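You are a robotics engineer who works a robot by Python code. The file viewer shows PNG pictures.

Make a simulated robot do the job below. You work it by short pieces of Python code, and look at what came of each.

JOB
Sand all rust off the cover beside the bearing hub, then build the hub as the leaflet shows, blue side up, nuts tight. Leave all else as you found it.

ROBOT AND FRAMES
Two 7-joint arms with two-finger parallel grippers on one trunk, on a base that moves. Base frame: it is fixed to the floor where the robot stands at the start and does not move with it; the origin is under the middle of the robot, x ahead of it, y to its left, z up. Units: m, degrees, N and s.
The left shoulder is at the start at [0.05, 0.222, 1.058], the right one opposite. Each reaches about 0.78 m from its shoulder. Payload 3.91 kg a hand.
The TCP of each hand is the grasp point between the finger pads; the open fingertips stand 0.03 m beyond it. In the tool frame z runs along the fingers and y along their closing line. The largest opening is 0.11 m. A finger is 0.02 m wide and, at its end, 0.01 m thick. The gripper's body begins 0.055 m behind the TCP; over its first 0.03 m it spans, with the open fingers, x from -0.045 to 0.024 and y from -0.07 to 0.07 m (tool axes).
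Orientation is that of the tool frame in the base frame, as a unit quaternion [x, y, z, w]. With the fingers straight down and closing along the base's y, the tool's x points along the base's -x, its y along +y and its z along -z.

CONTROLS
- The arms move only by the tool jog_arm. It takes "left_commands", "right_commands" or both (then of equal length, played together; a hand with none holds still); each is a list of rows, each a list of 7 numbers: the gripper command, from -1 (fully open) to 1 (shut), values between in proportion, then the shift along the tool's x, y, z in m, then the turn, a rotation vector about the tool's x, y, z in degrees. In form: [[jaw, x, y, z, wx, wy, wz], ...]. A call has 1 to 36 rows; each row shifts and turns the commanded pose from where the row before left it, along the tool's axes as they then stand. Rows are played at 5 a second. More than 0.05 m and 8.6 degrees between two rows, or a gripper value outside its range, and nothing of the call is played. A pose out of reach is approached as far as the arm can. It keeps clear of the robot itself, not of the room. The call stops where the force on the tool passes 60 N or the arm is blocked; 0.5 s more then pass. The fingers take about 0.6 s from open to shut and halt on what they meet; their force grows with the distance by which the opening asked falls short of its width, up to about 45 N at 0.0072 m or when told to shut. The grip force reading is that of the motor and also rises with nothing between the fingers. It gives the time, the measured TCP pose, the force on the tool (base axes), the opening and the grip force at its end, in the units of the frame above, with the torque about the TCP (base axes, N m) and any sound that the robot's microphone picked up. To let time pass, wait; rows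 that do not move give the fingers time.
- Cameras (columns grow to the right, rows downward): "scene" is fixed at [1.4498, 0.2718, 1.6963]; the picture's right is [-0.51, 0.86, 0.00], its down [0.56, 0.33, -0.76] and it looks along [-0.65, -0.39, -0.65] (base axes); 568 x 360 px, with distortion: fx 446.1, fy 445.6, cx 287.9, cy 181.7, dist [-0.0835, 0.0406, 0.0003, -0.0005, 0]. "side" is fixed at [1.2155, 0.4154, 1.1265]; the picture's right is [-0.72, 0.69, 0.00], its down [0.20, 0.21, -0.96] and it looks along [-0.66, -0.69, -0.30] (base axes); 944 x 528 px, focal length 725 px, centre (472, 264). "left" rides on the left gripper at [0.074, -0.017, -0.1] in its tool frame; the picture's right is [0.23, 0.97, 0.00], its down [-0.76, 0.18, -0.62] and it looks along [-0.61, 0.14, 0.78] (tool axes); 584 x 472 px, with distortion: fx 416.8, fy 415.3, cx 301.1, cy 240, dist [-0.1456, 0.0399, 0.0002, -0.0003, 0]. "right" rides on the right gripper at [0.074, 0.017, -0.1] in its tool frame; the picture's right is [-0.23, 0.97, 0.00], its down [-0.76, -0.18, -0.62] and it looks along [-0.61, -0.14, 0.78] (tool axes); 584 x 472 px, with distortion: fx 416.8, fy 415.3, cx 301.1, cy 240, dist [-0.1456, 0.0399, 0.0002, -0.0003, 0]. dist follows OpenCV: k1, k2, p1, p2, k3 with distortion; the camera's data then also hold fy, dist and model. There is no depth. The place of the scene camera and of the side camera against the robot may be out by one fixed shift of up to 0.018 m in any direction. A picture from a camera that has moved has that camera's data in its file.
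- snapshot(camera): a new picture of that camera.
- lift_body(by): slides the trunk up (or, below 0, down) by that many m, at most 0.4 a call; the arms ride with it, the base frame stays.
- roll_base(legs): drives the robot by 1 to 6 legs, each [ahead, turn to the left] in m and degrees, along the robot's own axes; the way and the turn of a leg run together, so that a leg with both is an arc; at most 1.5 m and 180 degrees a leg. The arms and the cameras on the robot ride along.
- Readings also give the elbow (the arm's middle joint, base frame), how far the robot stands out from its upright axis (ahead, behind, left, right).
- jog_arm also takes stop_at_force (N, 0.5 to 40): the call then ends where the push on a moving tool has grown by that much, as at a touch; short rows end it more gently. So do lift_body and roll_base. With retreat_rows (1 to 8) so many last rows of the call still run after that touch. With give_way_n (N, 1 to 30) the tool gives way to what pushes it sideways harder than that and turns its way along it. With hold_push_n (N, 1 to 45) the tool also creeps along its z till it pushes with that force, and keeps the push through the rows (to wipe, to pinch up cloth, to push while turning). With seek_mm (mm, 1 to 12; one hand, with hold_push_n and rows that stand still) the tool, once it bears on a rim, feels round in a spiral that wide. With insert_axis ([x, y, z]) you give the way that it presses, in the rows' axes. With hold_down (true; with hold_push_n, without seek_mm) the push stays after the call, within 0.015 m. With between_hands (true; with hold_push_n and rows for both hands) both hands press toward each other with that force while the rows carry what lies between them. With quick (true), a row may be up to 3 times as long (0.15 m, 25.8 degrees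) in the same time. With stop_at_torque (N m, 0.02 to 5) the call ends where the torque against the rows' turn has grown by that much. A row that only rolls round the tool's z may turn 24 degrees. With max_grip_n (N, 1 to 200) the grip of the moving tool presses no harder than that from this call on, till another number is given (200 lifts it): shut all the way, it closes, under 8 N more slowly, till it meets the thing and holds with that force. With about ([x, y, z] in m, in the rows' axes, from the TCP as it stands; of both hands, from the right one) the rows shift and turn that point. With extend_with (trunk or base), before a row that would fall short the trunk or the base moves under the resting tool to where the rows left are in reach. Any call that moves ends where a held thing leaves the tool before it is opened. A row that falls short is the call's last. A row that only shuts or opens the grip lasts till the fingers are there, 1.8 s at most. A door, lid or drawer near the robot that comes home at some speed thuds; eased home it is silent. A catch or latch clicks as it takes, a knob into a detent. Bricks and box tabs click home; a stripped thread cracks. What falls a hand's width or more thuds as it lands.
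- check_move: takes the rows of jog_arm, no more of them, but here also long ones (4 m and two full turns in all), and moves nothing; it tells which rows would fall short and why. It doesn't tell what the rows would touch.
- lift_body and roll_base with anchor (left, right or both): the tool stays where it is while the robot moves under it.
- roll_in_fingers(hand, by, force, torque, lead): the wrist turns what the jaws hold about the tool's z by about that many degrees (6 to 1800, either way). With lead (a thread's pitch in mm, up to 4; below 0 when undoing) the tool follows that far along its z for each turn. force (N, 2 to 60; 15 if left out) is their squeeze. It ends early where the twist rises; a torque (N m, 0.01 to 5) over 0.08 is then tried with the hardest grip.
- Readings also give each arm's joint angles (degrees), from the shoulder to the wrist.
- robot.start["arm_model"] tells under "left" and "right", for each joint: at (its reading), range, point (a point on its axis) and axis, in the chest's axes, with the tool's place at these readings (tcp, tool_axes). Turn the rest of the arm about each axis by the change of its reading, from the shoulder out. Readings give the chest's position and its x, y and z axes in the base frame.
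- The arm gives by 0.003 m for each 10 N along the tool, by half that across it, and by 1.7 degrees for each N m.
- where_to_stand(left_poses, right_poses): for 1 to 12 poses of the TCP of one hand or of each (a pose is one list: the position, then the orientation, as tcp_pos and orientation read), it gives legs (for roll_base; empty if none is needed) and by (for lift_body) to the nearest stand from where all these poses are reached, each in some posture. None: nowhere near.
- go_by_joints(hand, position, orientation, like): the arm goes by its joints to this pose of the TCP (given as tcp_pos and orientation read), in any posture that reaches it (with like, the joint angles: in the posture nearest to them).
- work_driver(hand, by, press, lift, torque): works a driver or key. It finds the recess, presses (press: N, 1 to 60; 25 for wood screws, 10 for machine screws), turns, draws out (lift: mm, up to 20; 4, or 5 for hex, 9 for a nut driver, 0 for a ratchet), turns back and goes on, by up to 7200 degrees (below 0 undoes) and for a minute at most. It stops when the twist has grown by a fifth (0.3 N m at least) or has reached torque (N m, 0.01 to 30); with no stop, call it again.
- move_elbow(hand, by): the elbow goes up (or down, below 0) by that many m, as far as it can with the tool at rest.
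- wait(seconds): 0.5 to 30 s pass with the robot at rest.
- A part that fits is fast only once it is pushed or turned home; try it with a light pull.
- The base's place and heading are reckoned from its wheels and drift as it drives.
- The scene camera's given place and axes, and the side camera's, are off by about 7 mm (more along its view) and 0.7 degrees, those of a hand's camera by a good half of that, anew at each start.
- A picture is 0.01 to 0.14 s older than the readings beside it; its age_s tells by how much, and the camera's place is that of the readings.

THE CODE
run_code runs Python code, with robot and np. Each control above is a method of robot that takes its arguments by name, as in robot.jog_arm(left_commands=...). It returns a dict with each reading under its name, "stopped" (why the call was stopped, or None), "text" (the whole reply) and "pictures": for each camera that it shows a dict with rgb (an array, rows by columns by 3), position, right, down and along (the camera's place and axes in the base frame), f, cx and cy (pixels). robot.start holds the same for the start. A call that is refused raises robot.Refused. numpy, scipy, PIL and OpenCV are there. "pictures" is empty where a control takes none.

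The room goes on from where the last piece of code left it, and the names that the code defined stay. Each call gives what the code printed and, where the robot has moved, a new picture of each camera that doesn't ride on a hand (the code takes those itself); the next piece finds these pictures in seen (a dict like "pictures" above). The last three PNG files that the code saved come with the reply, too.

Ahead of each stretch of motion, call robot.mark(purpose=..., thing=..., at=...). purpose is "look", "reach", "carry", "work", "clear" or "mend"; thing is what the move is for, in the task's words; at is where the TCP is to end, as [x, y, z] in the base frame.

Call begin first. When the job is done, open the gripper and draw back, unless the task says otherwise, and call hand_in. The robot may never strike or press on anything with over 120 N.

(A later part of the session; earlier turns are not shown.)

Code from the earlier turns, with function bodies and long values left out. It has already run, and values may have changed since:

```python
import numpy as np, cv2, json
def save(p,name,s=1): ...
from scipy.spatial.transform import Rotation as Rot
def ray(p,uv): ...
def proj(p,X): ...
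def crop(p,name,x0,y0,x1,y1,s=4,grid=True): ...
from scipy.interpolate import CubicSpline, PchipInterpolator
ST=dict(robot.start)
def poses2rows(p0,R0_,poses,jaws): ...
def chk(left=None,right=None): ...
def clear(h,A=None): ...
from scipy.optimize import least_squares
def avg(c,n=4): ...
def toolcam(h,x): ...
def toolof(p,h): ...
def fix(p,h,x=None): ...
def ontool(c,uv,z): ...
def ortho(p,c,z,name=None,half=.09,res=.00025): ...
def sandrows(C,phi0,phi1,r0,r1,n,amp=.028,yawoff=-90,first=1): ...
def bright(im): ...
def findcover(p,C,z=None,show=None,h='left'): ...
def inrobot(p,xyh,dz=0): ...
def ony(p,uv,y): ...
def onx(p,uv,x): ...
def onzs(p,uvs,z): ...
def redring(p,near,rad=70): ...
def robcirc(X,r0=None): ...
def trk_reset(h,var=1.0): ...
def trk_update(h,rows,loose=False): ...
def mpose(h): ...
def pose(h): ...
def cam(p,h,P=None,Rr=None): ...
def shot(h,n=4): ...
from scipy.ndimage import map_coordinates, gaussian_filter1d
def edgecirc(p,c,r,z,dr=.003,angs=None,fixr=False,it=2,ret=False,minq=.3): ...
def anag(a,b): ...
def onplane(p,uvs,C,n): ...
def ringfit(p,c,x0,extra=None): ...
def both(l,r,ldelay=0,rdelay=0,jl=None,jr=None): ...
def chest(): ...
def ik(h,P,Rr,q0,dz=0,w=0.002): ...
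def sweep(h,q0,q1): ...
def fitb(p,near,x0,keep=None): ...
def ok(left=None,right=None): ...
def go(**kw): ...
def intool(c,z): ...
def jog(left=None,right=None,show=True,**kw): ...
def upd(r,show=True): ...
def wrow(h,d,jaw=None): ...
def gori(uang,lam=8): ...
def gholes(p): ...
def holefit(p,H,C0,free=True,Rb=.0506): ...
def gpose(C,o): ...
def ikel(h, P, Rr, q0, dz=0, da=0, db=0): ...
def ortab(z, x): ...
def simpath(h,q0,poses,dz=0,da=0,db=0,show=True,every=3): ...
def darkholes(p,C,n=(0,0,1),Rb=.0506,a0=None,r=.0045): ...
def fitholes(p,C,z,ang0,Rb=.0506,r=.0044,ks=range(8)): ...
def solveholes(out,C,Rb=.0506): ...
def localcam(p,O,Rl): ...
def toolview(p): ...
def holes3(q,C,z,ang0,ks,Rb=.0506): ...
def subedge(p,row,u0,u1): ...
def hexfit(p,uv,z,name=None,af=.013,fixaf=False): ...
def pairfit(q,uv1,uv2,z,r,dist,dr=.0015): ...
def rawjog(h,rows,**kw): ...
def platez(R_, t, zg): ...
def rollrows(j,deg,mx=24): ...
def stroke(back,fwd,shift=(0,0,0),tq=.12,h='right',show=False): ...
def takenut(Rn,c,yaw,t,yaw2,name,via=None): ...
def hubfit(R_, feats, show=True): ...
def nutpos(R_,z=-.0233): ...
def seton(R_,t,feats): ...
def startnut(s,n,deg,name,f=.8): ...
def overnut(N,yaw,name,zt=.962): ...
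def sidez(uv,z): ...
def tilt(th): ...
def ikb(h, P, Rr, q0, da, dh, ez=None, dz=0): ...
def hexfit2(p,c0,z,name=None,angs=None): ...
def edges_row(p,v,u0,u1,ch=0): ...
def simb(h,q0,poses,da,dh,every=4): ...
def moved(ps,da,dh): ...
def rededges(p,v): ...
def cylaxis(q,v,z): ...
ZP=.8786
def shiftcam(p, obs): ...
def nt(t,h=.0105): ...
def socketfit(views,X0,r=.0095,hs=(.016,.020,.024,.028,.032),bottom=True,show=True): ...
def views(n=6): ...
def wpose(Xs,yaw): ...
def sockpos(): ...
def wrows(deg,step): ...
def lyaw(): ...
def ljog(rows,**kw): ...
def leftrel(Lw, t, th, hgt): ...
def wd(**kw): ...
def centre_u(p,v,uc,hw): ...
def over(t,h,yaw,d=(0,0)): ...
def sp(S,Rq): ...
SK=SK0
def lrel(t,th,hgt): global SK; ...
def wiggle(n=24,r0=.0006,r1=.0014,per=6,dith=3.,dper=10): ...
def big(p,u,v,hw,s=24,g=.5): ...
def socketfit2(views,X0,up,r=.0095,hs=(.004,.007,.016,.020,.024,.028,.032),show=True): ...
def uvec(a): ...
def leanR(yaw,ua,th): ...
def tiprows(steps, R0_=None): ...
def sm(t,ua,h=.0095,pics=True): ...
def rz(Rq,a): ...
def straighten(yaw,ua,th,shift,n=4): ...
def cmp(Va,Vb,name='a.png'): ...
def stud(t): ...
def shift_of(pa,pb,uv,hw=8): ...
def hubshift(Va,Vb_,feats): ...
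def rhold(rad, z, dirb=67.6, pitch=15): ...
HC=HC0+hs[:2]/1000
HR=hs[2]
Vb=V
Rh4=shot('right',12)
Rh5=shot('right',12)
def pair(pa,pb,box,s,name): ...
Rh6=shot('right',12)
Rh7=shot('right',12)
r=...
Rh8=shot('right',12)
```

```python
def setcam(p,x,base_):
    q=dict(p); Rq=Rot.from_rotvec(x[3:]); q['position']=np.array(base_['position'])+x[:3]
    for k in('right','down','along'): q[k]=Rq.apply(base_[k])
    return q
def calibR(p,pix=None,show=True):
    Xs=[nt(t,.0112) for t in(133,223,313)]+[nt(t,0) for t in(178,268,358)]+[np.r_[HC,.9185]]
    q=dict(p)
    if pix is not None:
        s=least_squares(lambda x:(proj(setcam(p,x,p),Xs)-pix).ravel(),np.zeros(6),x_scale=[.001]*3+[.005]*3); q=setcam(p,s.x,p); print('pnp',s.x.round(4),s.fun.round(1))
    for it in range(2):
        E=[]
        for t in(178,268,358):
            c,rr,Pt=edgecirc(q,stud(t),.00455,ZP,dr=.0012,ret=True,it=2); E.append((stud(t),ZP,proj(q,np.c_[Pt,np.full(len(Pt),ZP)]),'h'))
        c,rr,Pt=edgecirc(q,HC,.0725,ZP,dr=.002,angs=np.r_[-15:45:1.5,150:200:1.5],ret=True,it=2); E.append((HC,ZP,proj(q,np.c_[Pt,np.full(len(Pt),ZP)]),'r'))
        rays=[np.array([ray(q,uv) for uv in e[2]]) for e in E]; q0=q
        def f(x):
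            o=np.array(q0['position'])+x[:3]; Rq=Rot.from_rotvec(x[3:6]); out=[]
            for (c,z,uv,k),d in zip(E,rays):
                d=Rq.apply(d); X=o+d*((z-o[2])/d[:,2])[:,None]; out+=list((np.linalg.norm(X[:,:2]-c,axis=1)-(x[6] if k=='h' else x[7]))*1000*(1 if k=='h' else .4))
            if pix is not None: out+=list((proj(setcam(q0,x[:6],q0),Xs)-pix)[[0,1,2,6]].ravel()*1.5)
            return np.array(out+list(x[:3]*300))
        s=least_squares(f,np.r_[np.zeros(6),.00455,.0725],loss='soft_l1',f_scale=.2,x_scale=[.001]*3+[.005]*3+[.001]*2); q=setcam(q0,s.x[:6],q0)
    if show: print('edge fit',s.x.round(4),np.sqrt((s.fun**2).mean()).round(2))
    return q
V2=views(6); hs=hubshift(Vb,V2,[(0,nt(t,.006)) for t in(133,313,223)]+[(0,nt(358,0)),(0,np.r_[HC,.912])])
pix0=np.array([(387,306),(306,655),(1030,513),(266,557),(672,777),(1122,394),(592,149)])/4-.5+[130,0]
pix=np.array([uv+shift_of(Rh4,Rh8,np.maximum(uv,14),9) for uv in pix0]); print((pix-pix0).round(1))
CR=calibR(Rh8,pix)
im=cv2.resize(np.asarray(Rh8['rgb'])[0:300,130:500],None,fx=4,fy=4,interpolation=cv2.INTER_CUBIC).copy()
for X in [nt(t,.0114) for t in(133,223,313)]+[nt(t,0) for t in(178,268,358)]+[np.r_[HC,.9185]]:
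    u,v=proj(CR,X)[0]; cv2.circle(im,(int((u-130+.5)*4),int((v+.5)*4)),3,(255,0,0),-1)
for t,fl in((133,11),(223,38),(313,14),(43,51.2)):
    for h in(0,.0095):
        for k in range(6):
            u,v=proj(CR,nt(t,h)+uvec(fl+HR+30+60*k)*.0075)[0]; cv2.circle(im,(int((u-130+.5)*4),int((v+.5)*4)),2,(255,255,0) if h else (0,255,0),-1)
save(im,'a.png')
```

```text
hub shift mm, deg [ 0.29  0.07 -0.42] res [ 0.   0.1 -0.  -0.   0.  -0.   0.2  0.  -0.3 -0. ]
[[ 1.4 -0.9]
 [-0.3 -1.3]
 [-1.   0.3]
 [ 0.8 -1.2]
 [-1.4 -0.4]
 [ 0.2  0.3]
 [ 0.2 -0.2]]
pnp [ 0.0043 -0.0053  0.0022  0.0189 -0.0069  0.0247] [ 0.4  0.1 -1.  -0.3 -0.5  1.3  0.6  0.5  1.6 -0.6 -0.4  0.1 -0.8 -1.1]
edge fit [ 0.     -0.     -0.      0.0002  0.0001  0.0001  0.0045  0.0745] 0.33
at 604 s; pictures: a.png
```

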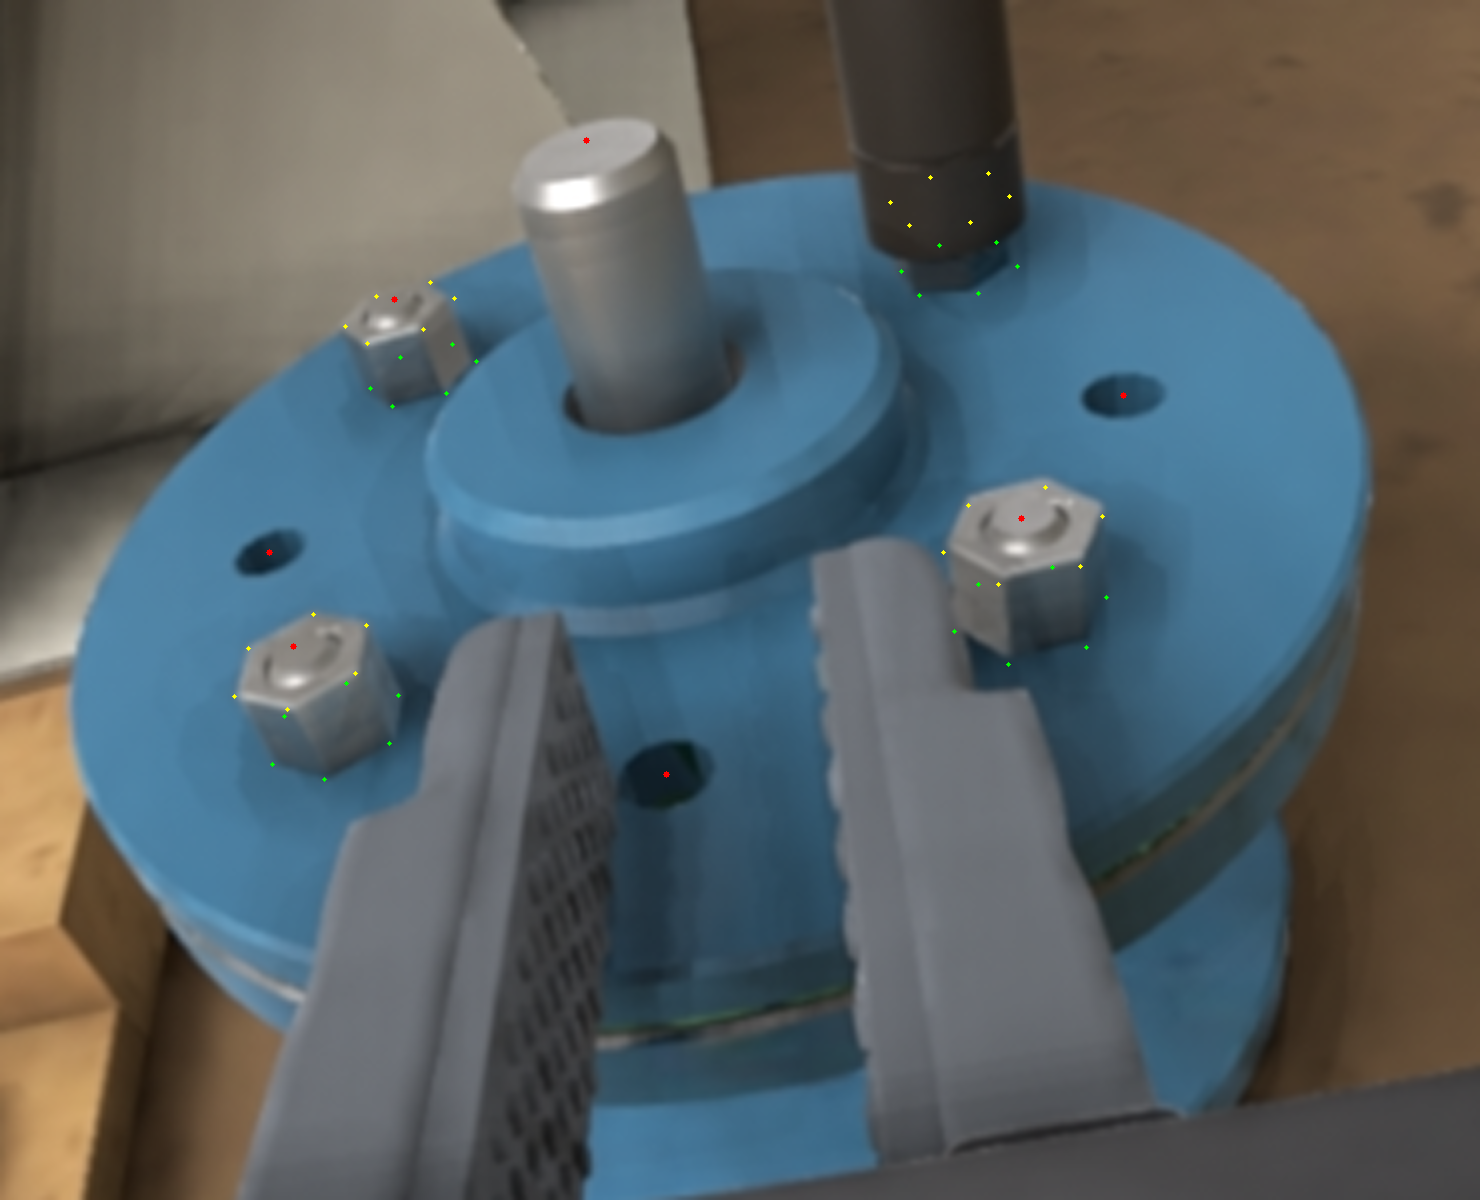

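```python
from scipy.optimize import minimize
from scipy.ndimage import gaussian_filter
def gradimg(p,sig=.6):
    im=np.asarray(p['rgb']).astype(float); return [(gaussian_filter(im[...,j],sig,order=(0,1)),gaussian_filter(im[...,j],sig,order=(1,0))) for j in range(3)]
def hexedges(p,c,th,af,ht,hb):
    rc=af/np.sqrt(3); C=[np.r_[c,0]+uvec(th+30+60*k)*rc for k in range(6)]; o=np.array(p['position']); E=[]
    vis=[(o-np.r_[c,ZP]-uvec(th+60*(k+1))*af/2)@uvec(th+60*(k+1))>0.01 for k in range(6)]
    for k in range(6):
        a,b=C[k],C[(k+1)%6]
        if not vis[k]: E.append((a+[0,0,ZP+ht],b+[0,0,ZP+ht],1))
        else: E.append((a+[0,0,ZP+ht],b+[0,0,ZP+ht],.3)); E.append((a+[0,0,ZP+hb],b+[0,0,ZP+hb],1))
        if vis[k]!=vis[k-1]: E.append((a+[0,0,ZP+hb],a+[0,0,ZP+ht],1))
        elif vis[k]: E.append((a+[0,0,ZP+hb],a+[0,0,ZP+ht],.7))
    return E
def hexscore(p,G,E):
    tt=np.linspace(.15,.85,7); X=np.concatenate([a+(b-a)*tt[:,None] for a,b,w in E]); uv=proj(p,X).reshape(len(E),7,2)
    d=uv[:,-1]-uv[:,0]; n=np.c_[-d[:,1],d[:,0]]; n/=np.linalg.norm(n,axis=1)[:,None]; s=0
    for gx,gy in G:
        g=map_coordinates(gx,[uv[...,1],uv[...,0]],order=1)*n[:,:1]+map_coordinates(gy,[uv[...,1],uv[...,0]],order=1)*n[:,1:]; s=s+g**2
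    return (np.minimum(np.sqrt(s),40).mean(1)*[w for a,b,w in E]).sum()/sum(w for a,b,w in E)
def nutfit(p,t,th0,free=False,af=.0127,ht=.0095,hb=0.,G=None,c0=None):
    G=G or gradimg(p); c0=stud(t) if c0 is None else c0; best=None
    f=lambda x:-hexscore(p,G,hexedges(p,c0+x[:2]/1000,th0+x[2]*5,af+(x[3]/1000 if free else 0),ht,hb+(x[4]/1000 if free else 0)))
    for s0 in[(0,0,0),(.7,0,1),(0,.7,-1),(-.7,0,-1),(0,-.7,1),(.6,.6,0)]:
        x0=np.r_[s0,[0,0] if free else []]; s=minimize(f,x0,method='Nelder-Mead',options=dict(initial_simplex=np.vstack([x0,x0+np.eye(len(x0))*.4]),xatol=.02,fatol=.01))
        if best is None or s.fun<best.fun: best=s
    x=best.x; print(t,'d mm',x[:2].round(2),'flats %.1f'%((th0+x[2]*5)%60),'score %.1f'%-best.fun,('AF %.2f gap %.2f'%(af*1000+x[3],hb*1000+x[4]) if free else ''))
    return c0+x[:2]/1000,(th0+x[2]*5)%60
G=gradimg(CR)
for t,fl in((133,10),(223,37),(313,13)): nutfit(CR,t,fl,True,G=G)
```

```text
133 d mm [-0.31 -1.01] flats 9.1 score 15.1 AF 12.78 gap -0.08
223 d mm [0.25 0.08] flats 38.2 score 17.2 AF 13.31 gap -0.22
313 d mm [0.9  1.16] flats 14.4 score 21.4 AF 13.26 gap -0.38
at 604 s; pictures: none, as the robot has not moved
```

```python
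HC=HC+hs[:2]/1000; HR+=hs[2]; Vb=V2
trk_reset('left')
def windpath(pts,yaw0,yaw1,ua=None,th=0,n=None,w=20):
    # socket along pts while yaw runs from yaw0 to yaw1; lean comes in over the last rows
    pts=np.array(pts,float); s=np.r_[0,np.cumsum(np.linalg.norm(np.diff(pts,axis=0),axis=1))]; f=PchipInterpolator(s/s[-1],pts)
    n=n or max(7,int(np.ceil(abs(yaw1-yaw0)/w))+1); wt=np.ones(n); wt[0]=wt[-1]=.5; ts=np.cumsum(wt)/wt.sum(); out=[]
    for t in ts:
        Rq=leanR(yaw0+(yaw1-yaw0)*t,ua or 0,th*np.clip((t-.6)/.4,0,1)); out.append(sp(f(min(t,1)),Rq))
    return out
def sock_target(t,ua,dl=.0017,h=.004): return nt(t,.0095+h)+uvec(ua)*dl-FKO
FKO=np.array([.0014,.0015,.001])
S0=sockpos()+[0,0,.016]; Sg=sock_target(223,217)
for y1 in(216.5,):
    ps=windpath([S0,[*(S0[:2]*.8+Sg[:2]*.2),.928],[*(S0[:2]*.5+Sg[:2]*.5),.938],[*(S0[:2]*.15+Sg[:2]*.85),.925],Sg],-74,y1,217,5)
    q,mc,mm,worst=simpath('left',ST['left_joint angles'],ps); print(mc,mm,worst)
robot.mark(purpose='carry',thing='socket wrench to the opposite nut',at=list(map(float,ps[-1][0])))
r=ljog([[1,0,0,0,0,0,-7],[1,0,0,0,0,0,-7],[1,0,0,-.004,0,0,0],[1,0,0,-.005,0,0,0],[1,0,0,-.005,0,0,0]],stop_at_force=20)
Rh9=shot('right',8); crop(Rh9,'a.png',310,0,420,100,8); Lw=shot('left'); save(Lw,'b.png')
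```

```text
2 [111.  -2. -85.  74. -71.  99. -97.] 0.0 elb [0.64 0.28 1.25] [0.161, 0.193, 0.121]
    5 [117.  -6. -90.  72. -64.  96. -39.] 0.0 elb [0.63 0.27 1.28] [0.18, 0.217, 0.131]
    8 [123. -10. -96.  71. -55.  91.  19.] 0.0 elb [0.61 0.25 1.3 ] [0.197, 0.24, 0.141]
    11 [ 130.  -16. -105.   68.  -45.   85.   76.] 0.0 elb [0.57 0.22 1.32] [0.214, 0.251, 0.153]
    14 [ 135.  -23. -112.   67.  -38.   80.  132.] 0.0 elb [0.55 0.19 1.33] [0.223, 0.244, 0.161]
    15 [ 132.  -23. -110.   67.  -41.   81.  143.] 0.01 elb [0.55 0.19 1.32] [0.219, 0.238, 0.163]
[0.147 0.176 0.115] 0.0 0.01
t 606.0 stop None | z 1.0868 yaw -75.4 w 0.0172 F [-0.5, 0.6, -2.1] T [0.01, -0.01, 0.0] J7 -145.8
at 606 s; pictures: scene, side, a.png, b.png
```

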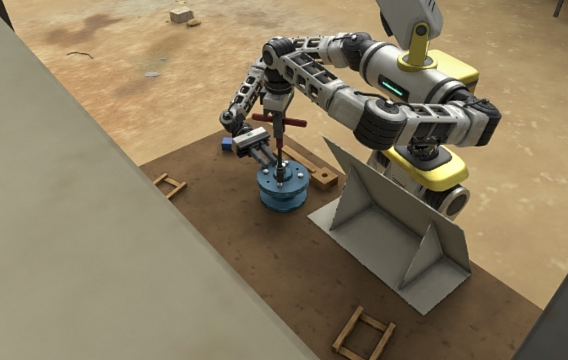

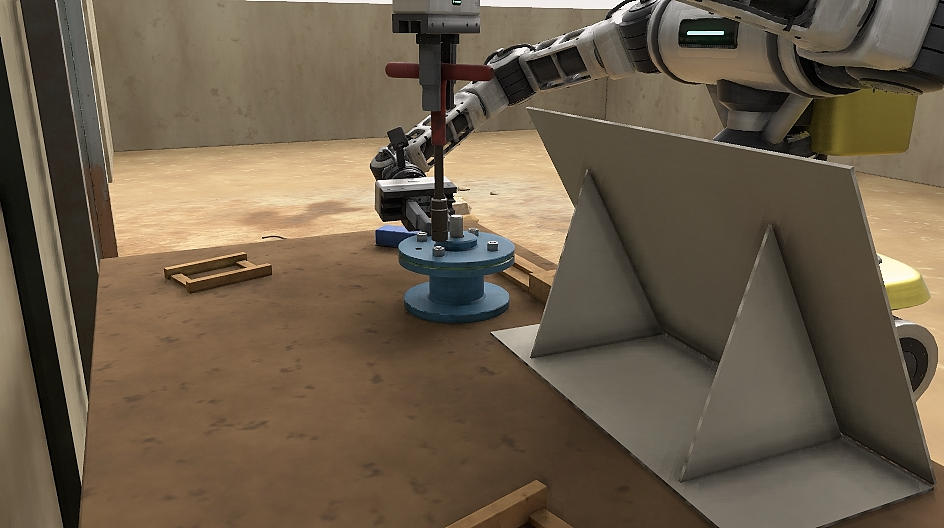

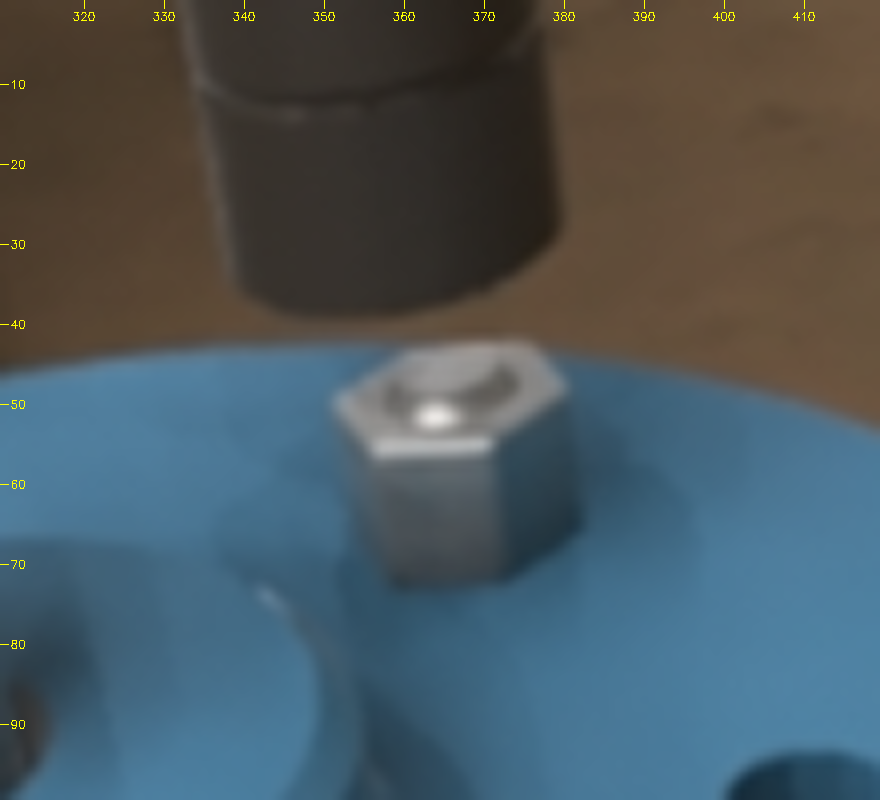

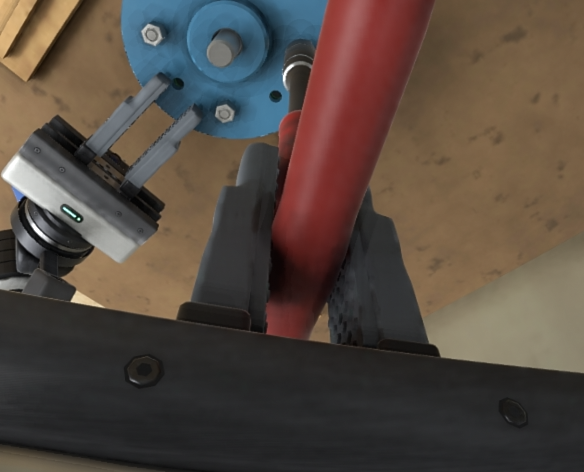

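```python
trk_reset('left'); trk_reset('right')
S0=sockpos(); Sg=sock_target(223,217)
ps=windpath([S0,[*(S0[:2]*.85+Sg[:2]*.15),.922],[*(S0[:2]*.5+Sg[:2]*.5),.936],[*(S0[:2]*.12+Sg[:2]*.88),.92],Sg],lyaw(),216.5,217,5)
rows=poses2rows(*pose('left'),ps,[1]*len(ps))+[[1,0,0,0,0,0,0]]
print(np.round([p[0]+p[1].apply(SK) for p in ps],3)); chk(left=rows)
```

```text
[[ 0.637 -0.233  0.9  ]
 [ 0.633 -0.235  0.91 ]
 [ 0.629 -0.237  0.918]
 [ 0.623 -0.239  0.923]
 [ 0.616 -0.241  0.928]
 [ 0.607 -0.245  0.932]
 [ 0.598 -0.248  0.935]
 [ 0.59  -0.251  0.936]
 [ 0.581 -0.255  0.934]
 [ 0.571 -0.258  0.931]
 [ 0.563 -0.261  0.926]
 [ 0.556 -0.264  0.921]
 [ 0.552 -0.266  0.915]
 [ 0.548 -0.267  0.906]
 [ 0.545 -0.268  0.896]
 [ 0.544 -0.268  0.891]]
every row is in reach
at 606 s; pictures: scene, side
```

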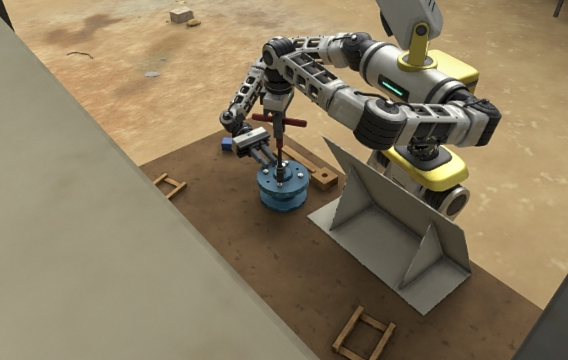

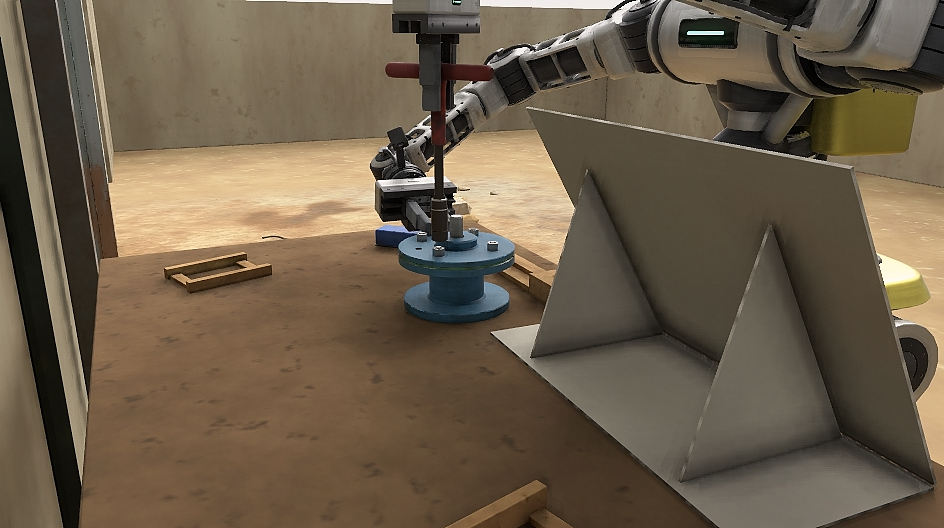

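```python
Sg=sock_target(223,217,h=.006)
ps=windpath([S0,[*(S0[:2]*.85+Sg[:2]*.15),.923],[*(S0[:2]*.5+Sg[:2]*.5),.937],[*(S0[:2]*.12+Sg[:2]*.88),.922],Sg],lyaw(),216.5,217,5)
rows=poses2rows(*pose('left'),ps,[1]*len(ps))+[[1,0,0,0,0,0,0]]
rr=[wrow('right',[0,0,-.001])]*8; rr+=[wrow('right',[0,0,0])]*(len(rows)-8)
r=robot.jog_arm(left_commands=rows,right_commands=rr,quick=True); upd(r,False); trk_reset('left')
print(r['stopped'],r['time'],lyaw(),ST['left_joint angles'],clear('left'),'R',ST['right_contact_force'],ST['right_ft_torque'],mpose('left')[0]-ps[-1][0],(mpose('left')[1]*ps[-1][1].inv()).as_rotvec(degrees=True))
Rh10=shot('right',8); save(Rh10,'a.png',1.5); Sh=avg('side',6); crop(Sh,'b.png',380,140,540,290,6)
```

```text
None 610.3 -143.6 [123.8, -20.4, -100.0, 67.0, -54.6, 88.3, 148.8] [0.199, 0.222, 0.161] R [-0.1, 1.2, 15.3] [0.47, 0.03, 0.06] [0.00139986 0.00103485 0.00032872] [ 0.06344847  0.17931177 -0.09474991]
at 610 s; pictures: scene, side, a.png, b.png
```

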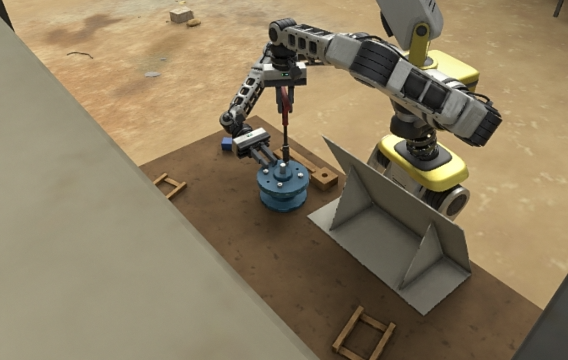

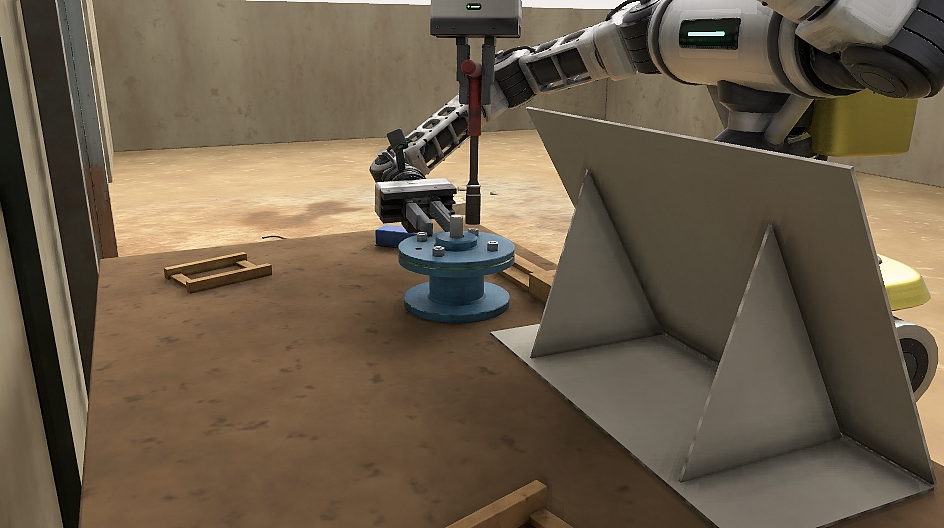

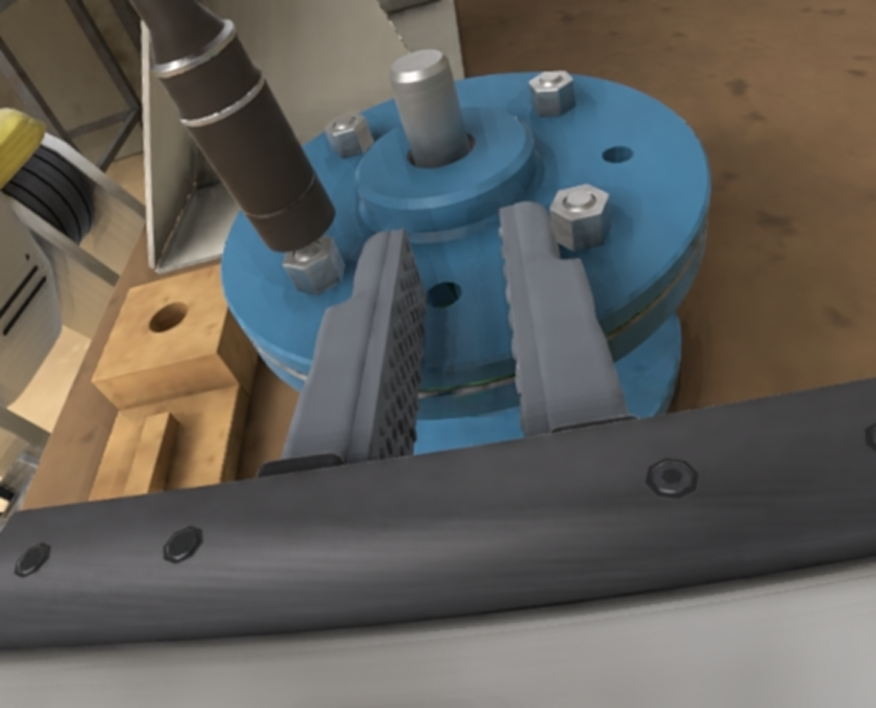

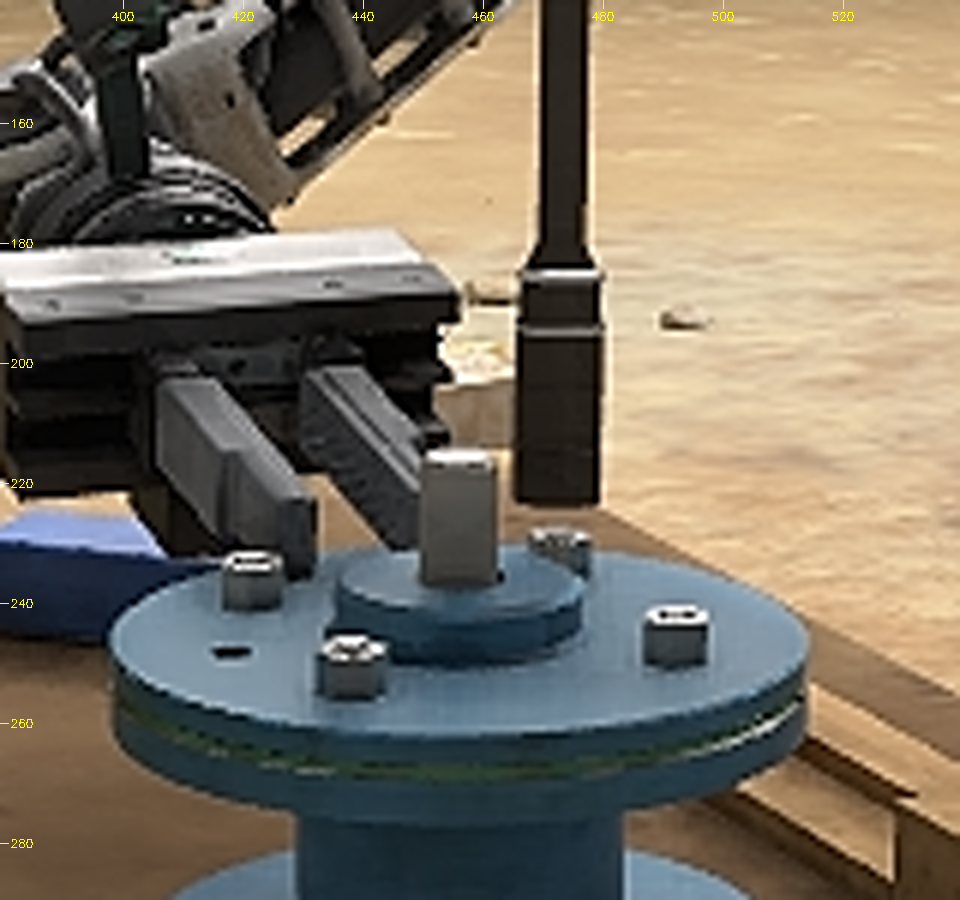

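```python
trk_reset('right'); print('pitch',np.degrees(np.arcsin(-mpose('right')[1].apply([0,0,1])[2])))
robot.mark(purpose='work',thing='hold the hub down',at=list(map(float,mpose('right')[0])))
rr=[wrow('right',[0,0,-.0045])]*4
r=robot.jog_arm(right_commands=rr); upd(r,False); trk_reset('right'); print(r['stopped'],'R',ST['right_contact_force'],ST['right_ft_torque'],'pitch',np.degrees(np.arcsin(-mpose('right')[1].apply([0,0,1])[2])))
Rh11=shot('right',10); save(Rh11,'a.png',1.5)
```

```text
pitch 9.897309282001158
None R [-1.9, -0.6, 49.5] [1.57, 0.02, 0.05] pitch 7.220262037178244
at 611 s; pictures: scene, side, a.png
```

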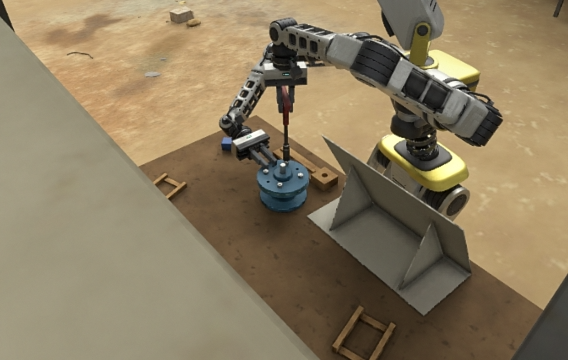

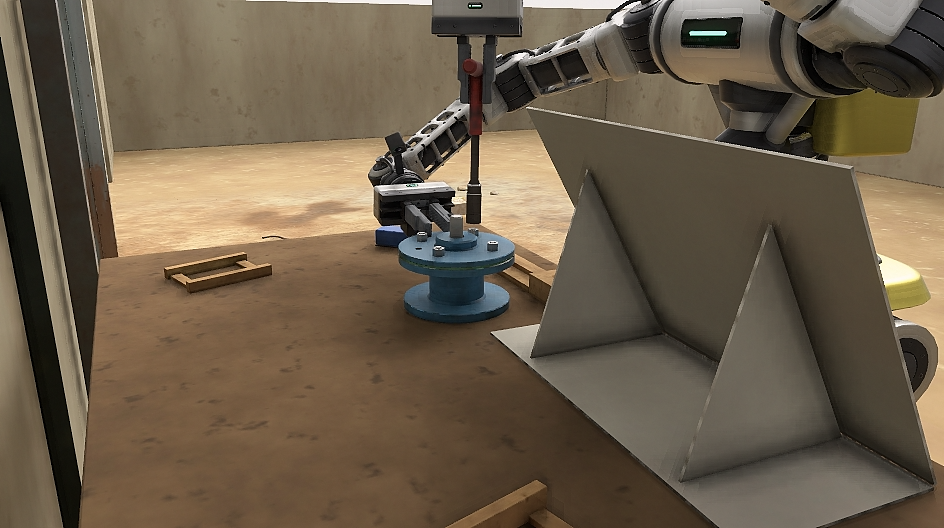

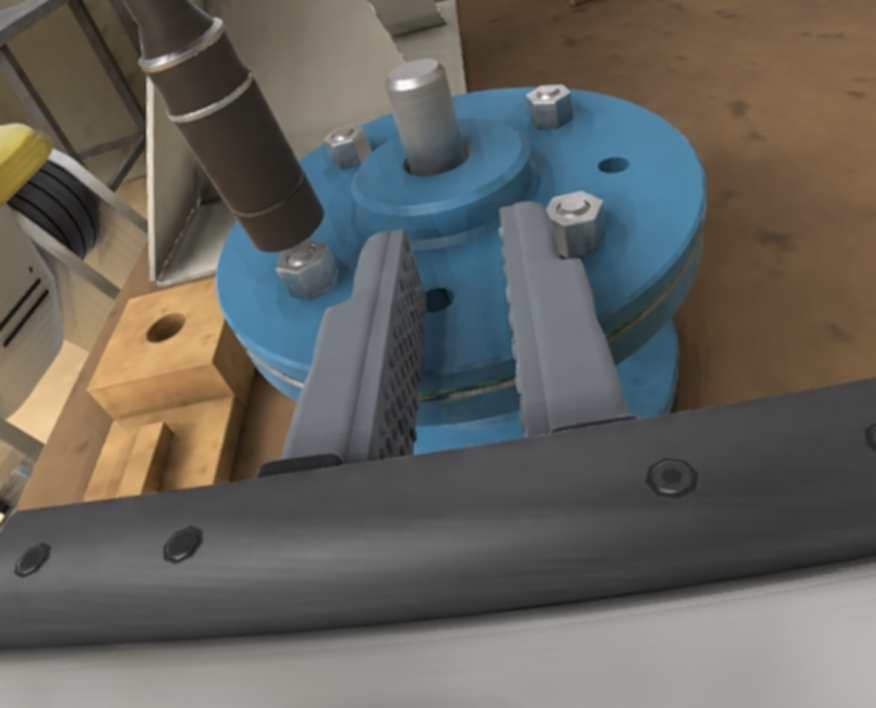

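```python
FL={43:50.,133:9.5,223:38.,313:14.}
def calibN(p,q0=None,pix=None,nuts=(43,133,223,313),holes=(358,),it=2):
    q=dict(q0 or p); q['rgb']=p['rgb']
    if pix is not None:
        Xs=[nt(t,.0112) for t in(133,43,313,223)]+[np.r_[HC,.9183],nt(358,0),nt(268,0)]
        s=least_squares(lambda x:(proj(setcam(q,x,q),Xs)-pix).ravel(),np.zeros(6),x_scale=[.001]*3+[.005]*3); q=setcam(q,s.x,q); print('pnp',s.x.round(4),s.fun.round(1))
    G=gradimg(q)
    for k in range(it):
        Xs=[];uv=[]
        for t in nuts:
            c,fl=nutfit(q,t,FL[t],af=.013,G=G); Xs.append(nt(t,.005)); uv.append(proj(q,np.r_[c,ZP+.005])[0])
        s=least_squares(lambda x:np.r_[(proj(setcam(q,x,q),Xs)-uv).ravel(),x[:3]*200],np.zeros(6),x_scale=[.001]*3+[.005]*3); q=setcam(q,s.x,q); print(s.x.round(4),s.fun.round(1))
    return q
def overlay(q,name='a.png',box=(130,0,500,300),s=4,X=None,up=None):
    im=cv2.resize(np.asarray(q['rgb'])[box[1]:box[3],box[0]:box[2]],None,fx=s,fy=s,interpolation=cv2.INTER_CUBIC).copy()
    def dot(P_,c):
        u,v=proj(q,P_)[0]; cv2.circle(im,(int((u-box[0]+.5)*s),int((v-box[1]+.5)*s)),2,c,-1)
    for t in FL:
        for h in(0,.0095):
            for k in range(6): dot(nt(t,h)+uvec(FL[t]+30+60*k)*.0075,(255,255,0) if h else (0,255,0))
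    if X is not None:
        e1=np.cross(up,[0,1,0]); e1/=np.linalg.norm(e1); e2=np.cross(up,e1)
        for a in np.radians(np.arange(0,360,20)): dot(X+.0095*(e1*np.cos(a)+e2*np.sin(a)),(255,0,0))
    save(im,name)
CR=calibN(Rh11,pix=np.array([(342,134),(547,95),(572,203),(301,256),(415,70),(613,165),(438,299)])/1.5-.17)
X,V=sm(223,217,pics=False); up=-mpose('left')[1].apply([0,0,1])
overlay(V[1],X=X,up=up); overlay(V[0],'b.png',(400,190,520,275),10,X,up)
```

```text
pnp [ 0.0021 -0.0038 -0.0029  0.0227 -0.0043  0.0138] [ 0.8  1.   0.1 -1.1  0.7  0.9 -0.3 -1.7 -1.6  0.  -0.6  0.6  0.9  0.3]
43 d mm [2.11 3.43] flats 38.3 score 22.3 
133 d mm [0.79 3.7 ] flats 10.4 score 12.6 
223 d mm [-0.23  1.52] flats 35.7 score 12.5 
313 d mm [0.59 1.4 ] flats 11.4 score 18.9 
[ 0.0019  0.0006 -0.0002 -0.0057  0.0083  0.0065] [-0.  -0.  -0.1  0.1  0.1 -0.1  0.   0.1  0.4  0.1 -0. ]
43 d mm [-0.25 -0.09] flats 48.6 score 23.3 
133 d mm [ 0.09 -0.04] flats 9.5 score 12.2 
223 d mm [-0.05 -0.05] flats 36.8 score 13.4 
313 d mm [-0.04 -0.19] flats 11.3 score 20.1 
[-0.0002  0.0001  0.0002 -0.001  -0.0013 -0.0007] [ 0.3 -0.  -0.3  0.1  0.1 -0.  -0.1 -0.  -0.   0.   0. ]
socket [ 0.547  -0.266   0.8972] n 38 rms 0.81
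socket-nut mm [0.25 0.01 9.08] along u -0.20 across 0.15 | fit-FK [ 3.  -0.5  2.5] lean 4.9
at 611 s; pictures: a.png, b.png
```

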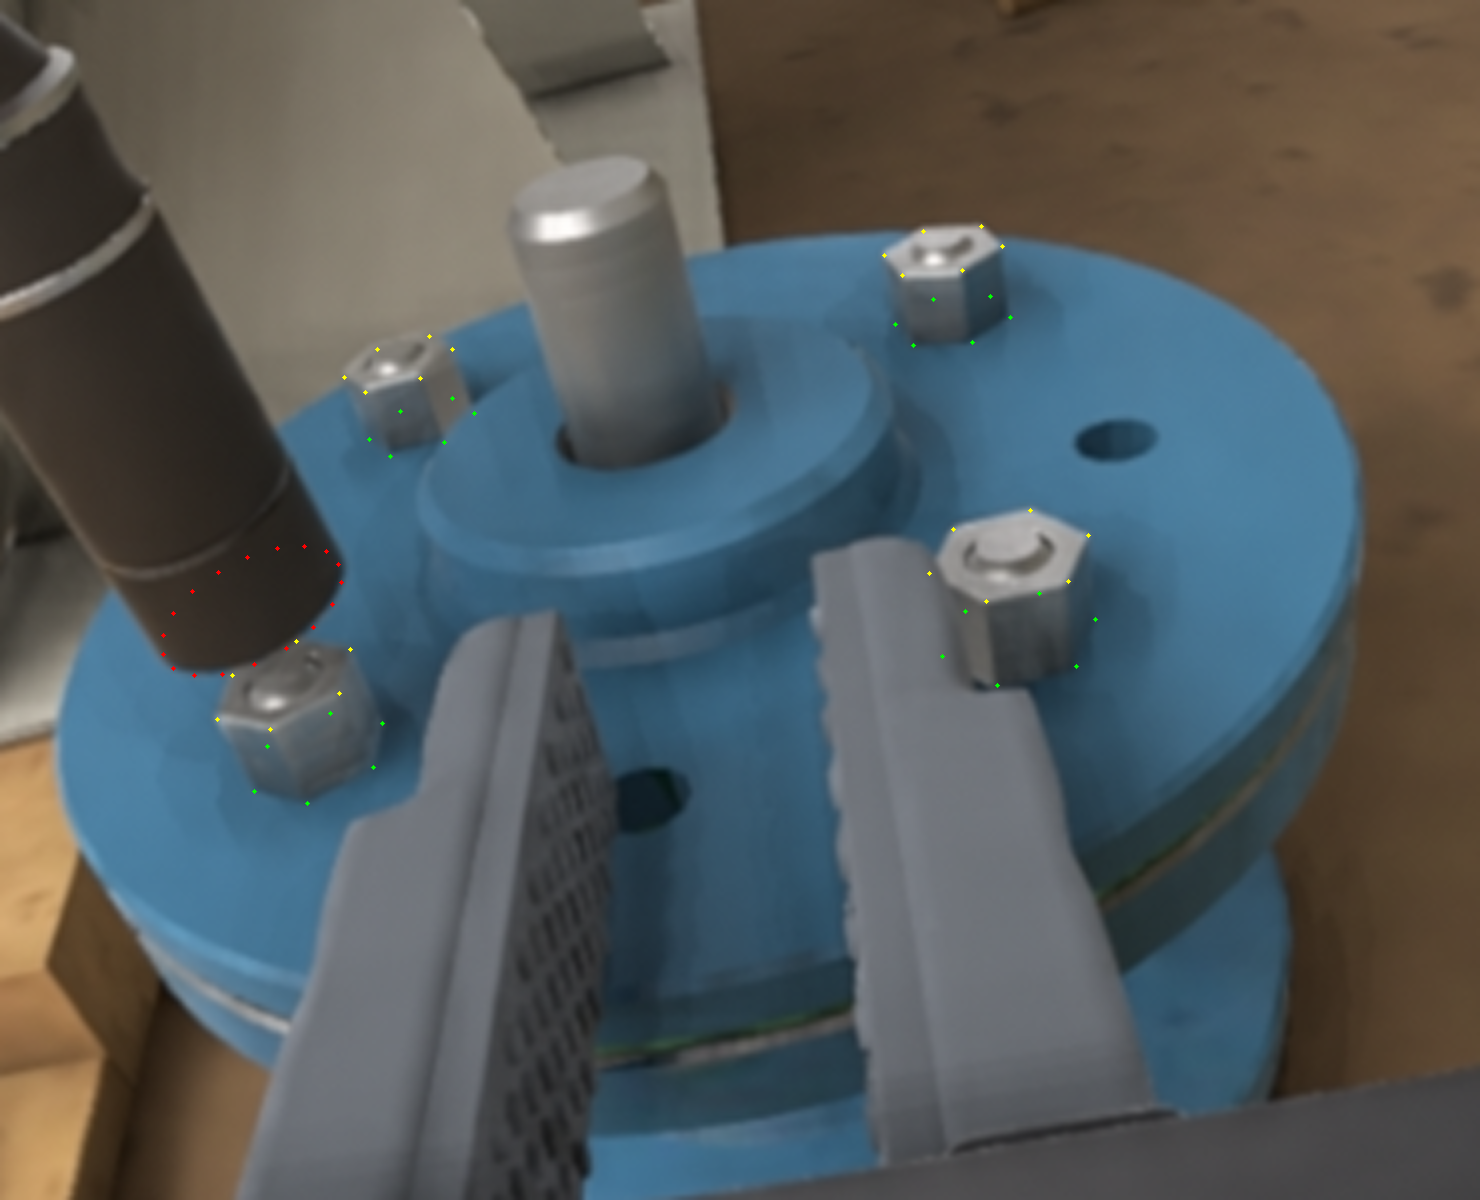

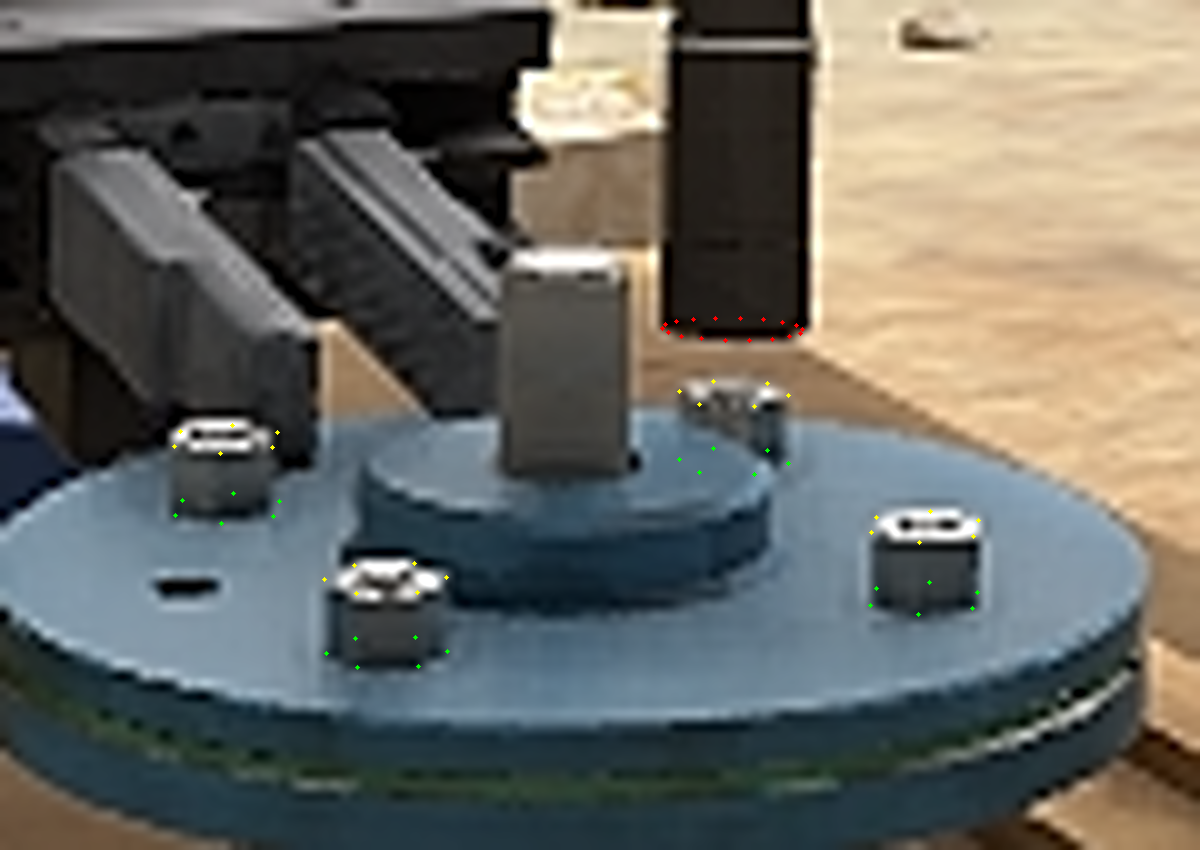

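```python
def land(t,ua,X,dl=.0017):
    trk_reset('left'); d=nt(t,.0095)+uvec(ua)*dl-X; h=-d[2]; dxy=np.r_[d[:2],0]
    rows=[wrow('left',dxy*.7+[0,0,-(h-.002)*.5],1),wrow('left',dxy*.3+[0,0,-(h-.002)*.5],1)]+[wrow('left',[0,0,-.001],1)]*3
    return ljog(rows)
def slide(ua,amp=3):
    R1=pose('left')[1]
    st=[(-uvec(ua)*s/1000,rz(R1,a*amp/3)) for s,a in[(1,0),(2,2),(3,0),(3.6,-2),(3.8,0),(4,3),(4,0),(4,-3),(4,0)]]
    return ljog(tiprows(st),about=list(map(float,SK)),hold_push_n=3)
robot.mark(purpose='work',thing='socket wrench onto the nut',at=list(map(float,mpose('left')[0]-[0,0,.016])))
r=land(223,217,X)
X,V=sm(223,217,pics=False)
d=(X-nt(223,.0095))*1000
if .6<d@uvec(217)<2.9 and abs(d@uvec(307))<1.1:
    r=slide(217); X,V=sm(223,217,pics=False)
overlay(V[1],X=X,up=-mpose('left')[1].apply([0,0,1]),s=3)
```

```text
t 612.5 stop None | z 1.0764 yaw -143.7 w 0.0172 F [0.0, -0.3, 2.9] T [0.01, -0.11, -0.04] J7 149.3
socket [ 0.5447 -0.2677  0.8885] n 38 rms 0.77
socket-nut mm [-2.06 -1.76  0.37] along u 2.71 across 0.16 | fit-FK [ 2.8 -0.4  2.8] lean 5.0
t 614.7 stop None | z 1.0728 yaw -143.2 w 0.0172 F [0.0, 0.5, -2.2] T [-0.1, 0.06, 0.01] J7 149.6
socket [ 0.5467 -0.2662  0.8848] n 37 rms 0.85
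socket-nut mm [-0.06 -0.27 -3.26] along u 0.21 across 0.18 | fit-FK [ 2.  -0.7  2.8] lean 4.9
at 615 s; pictures: scene, side, a.png
```

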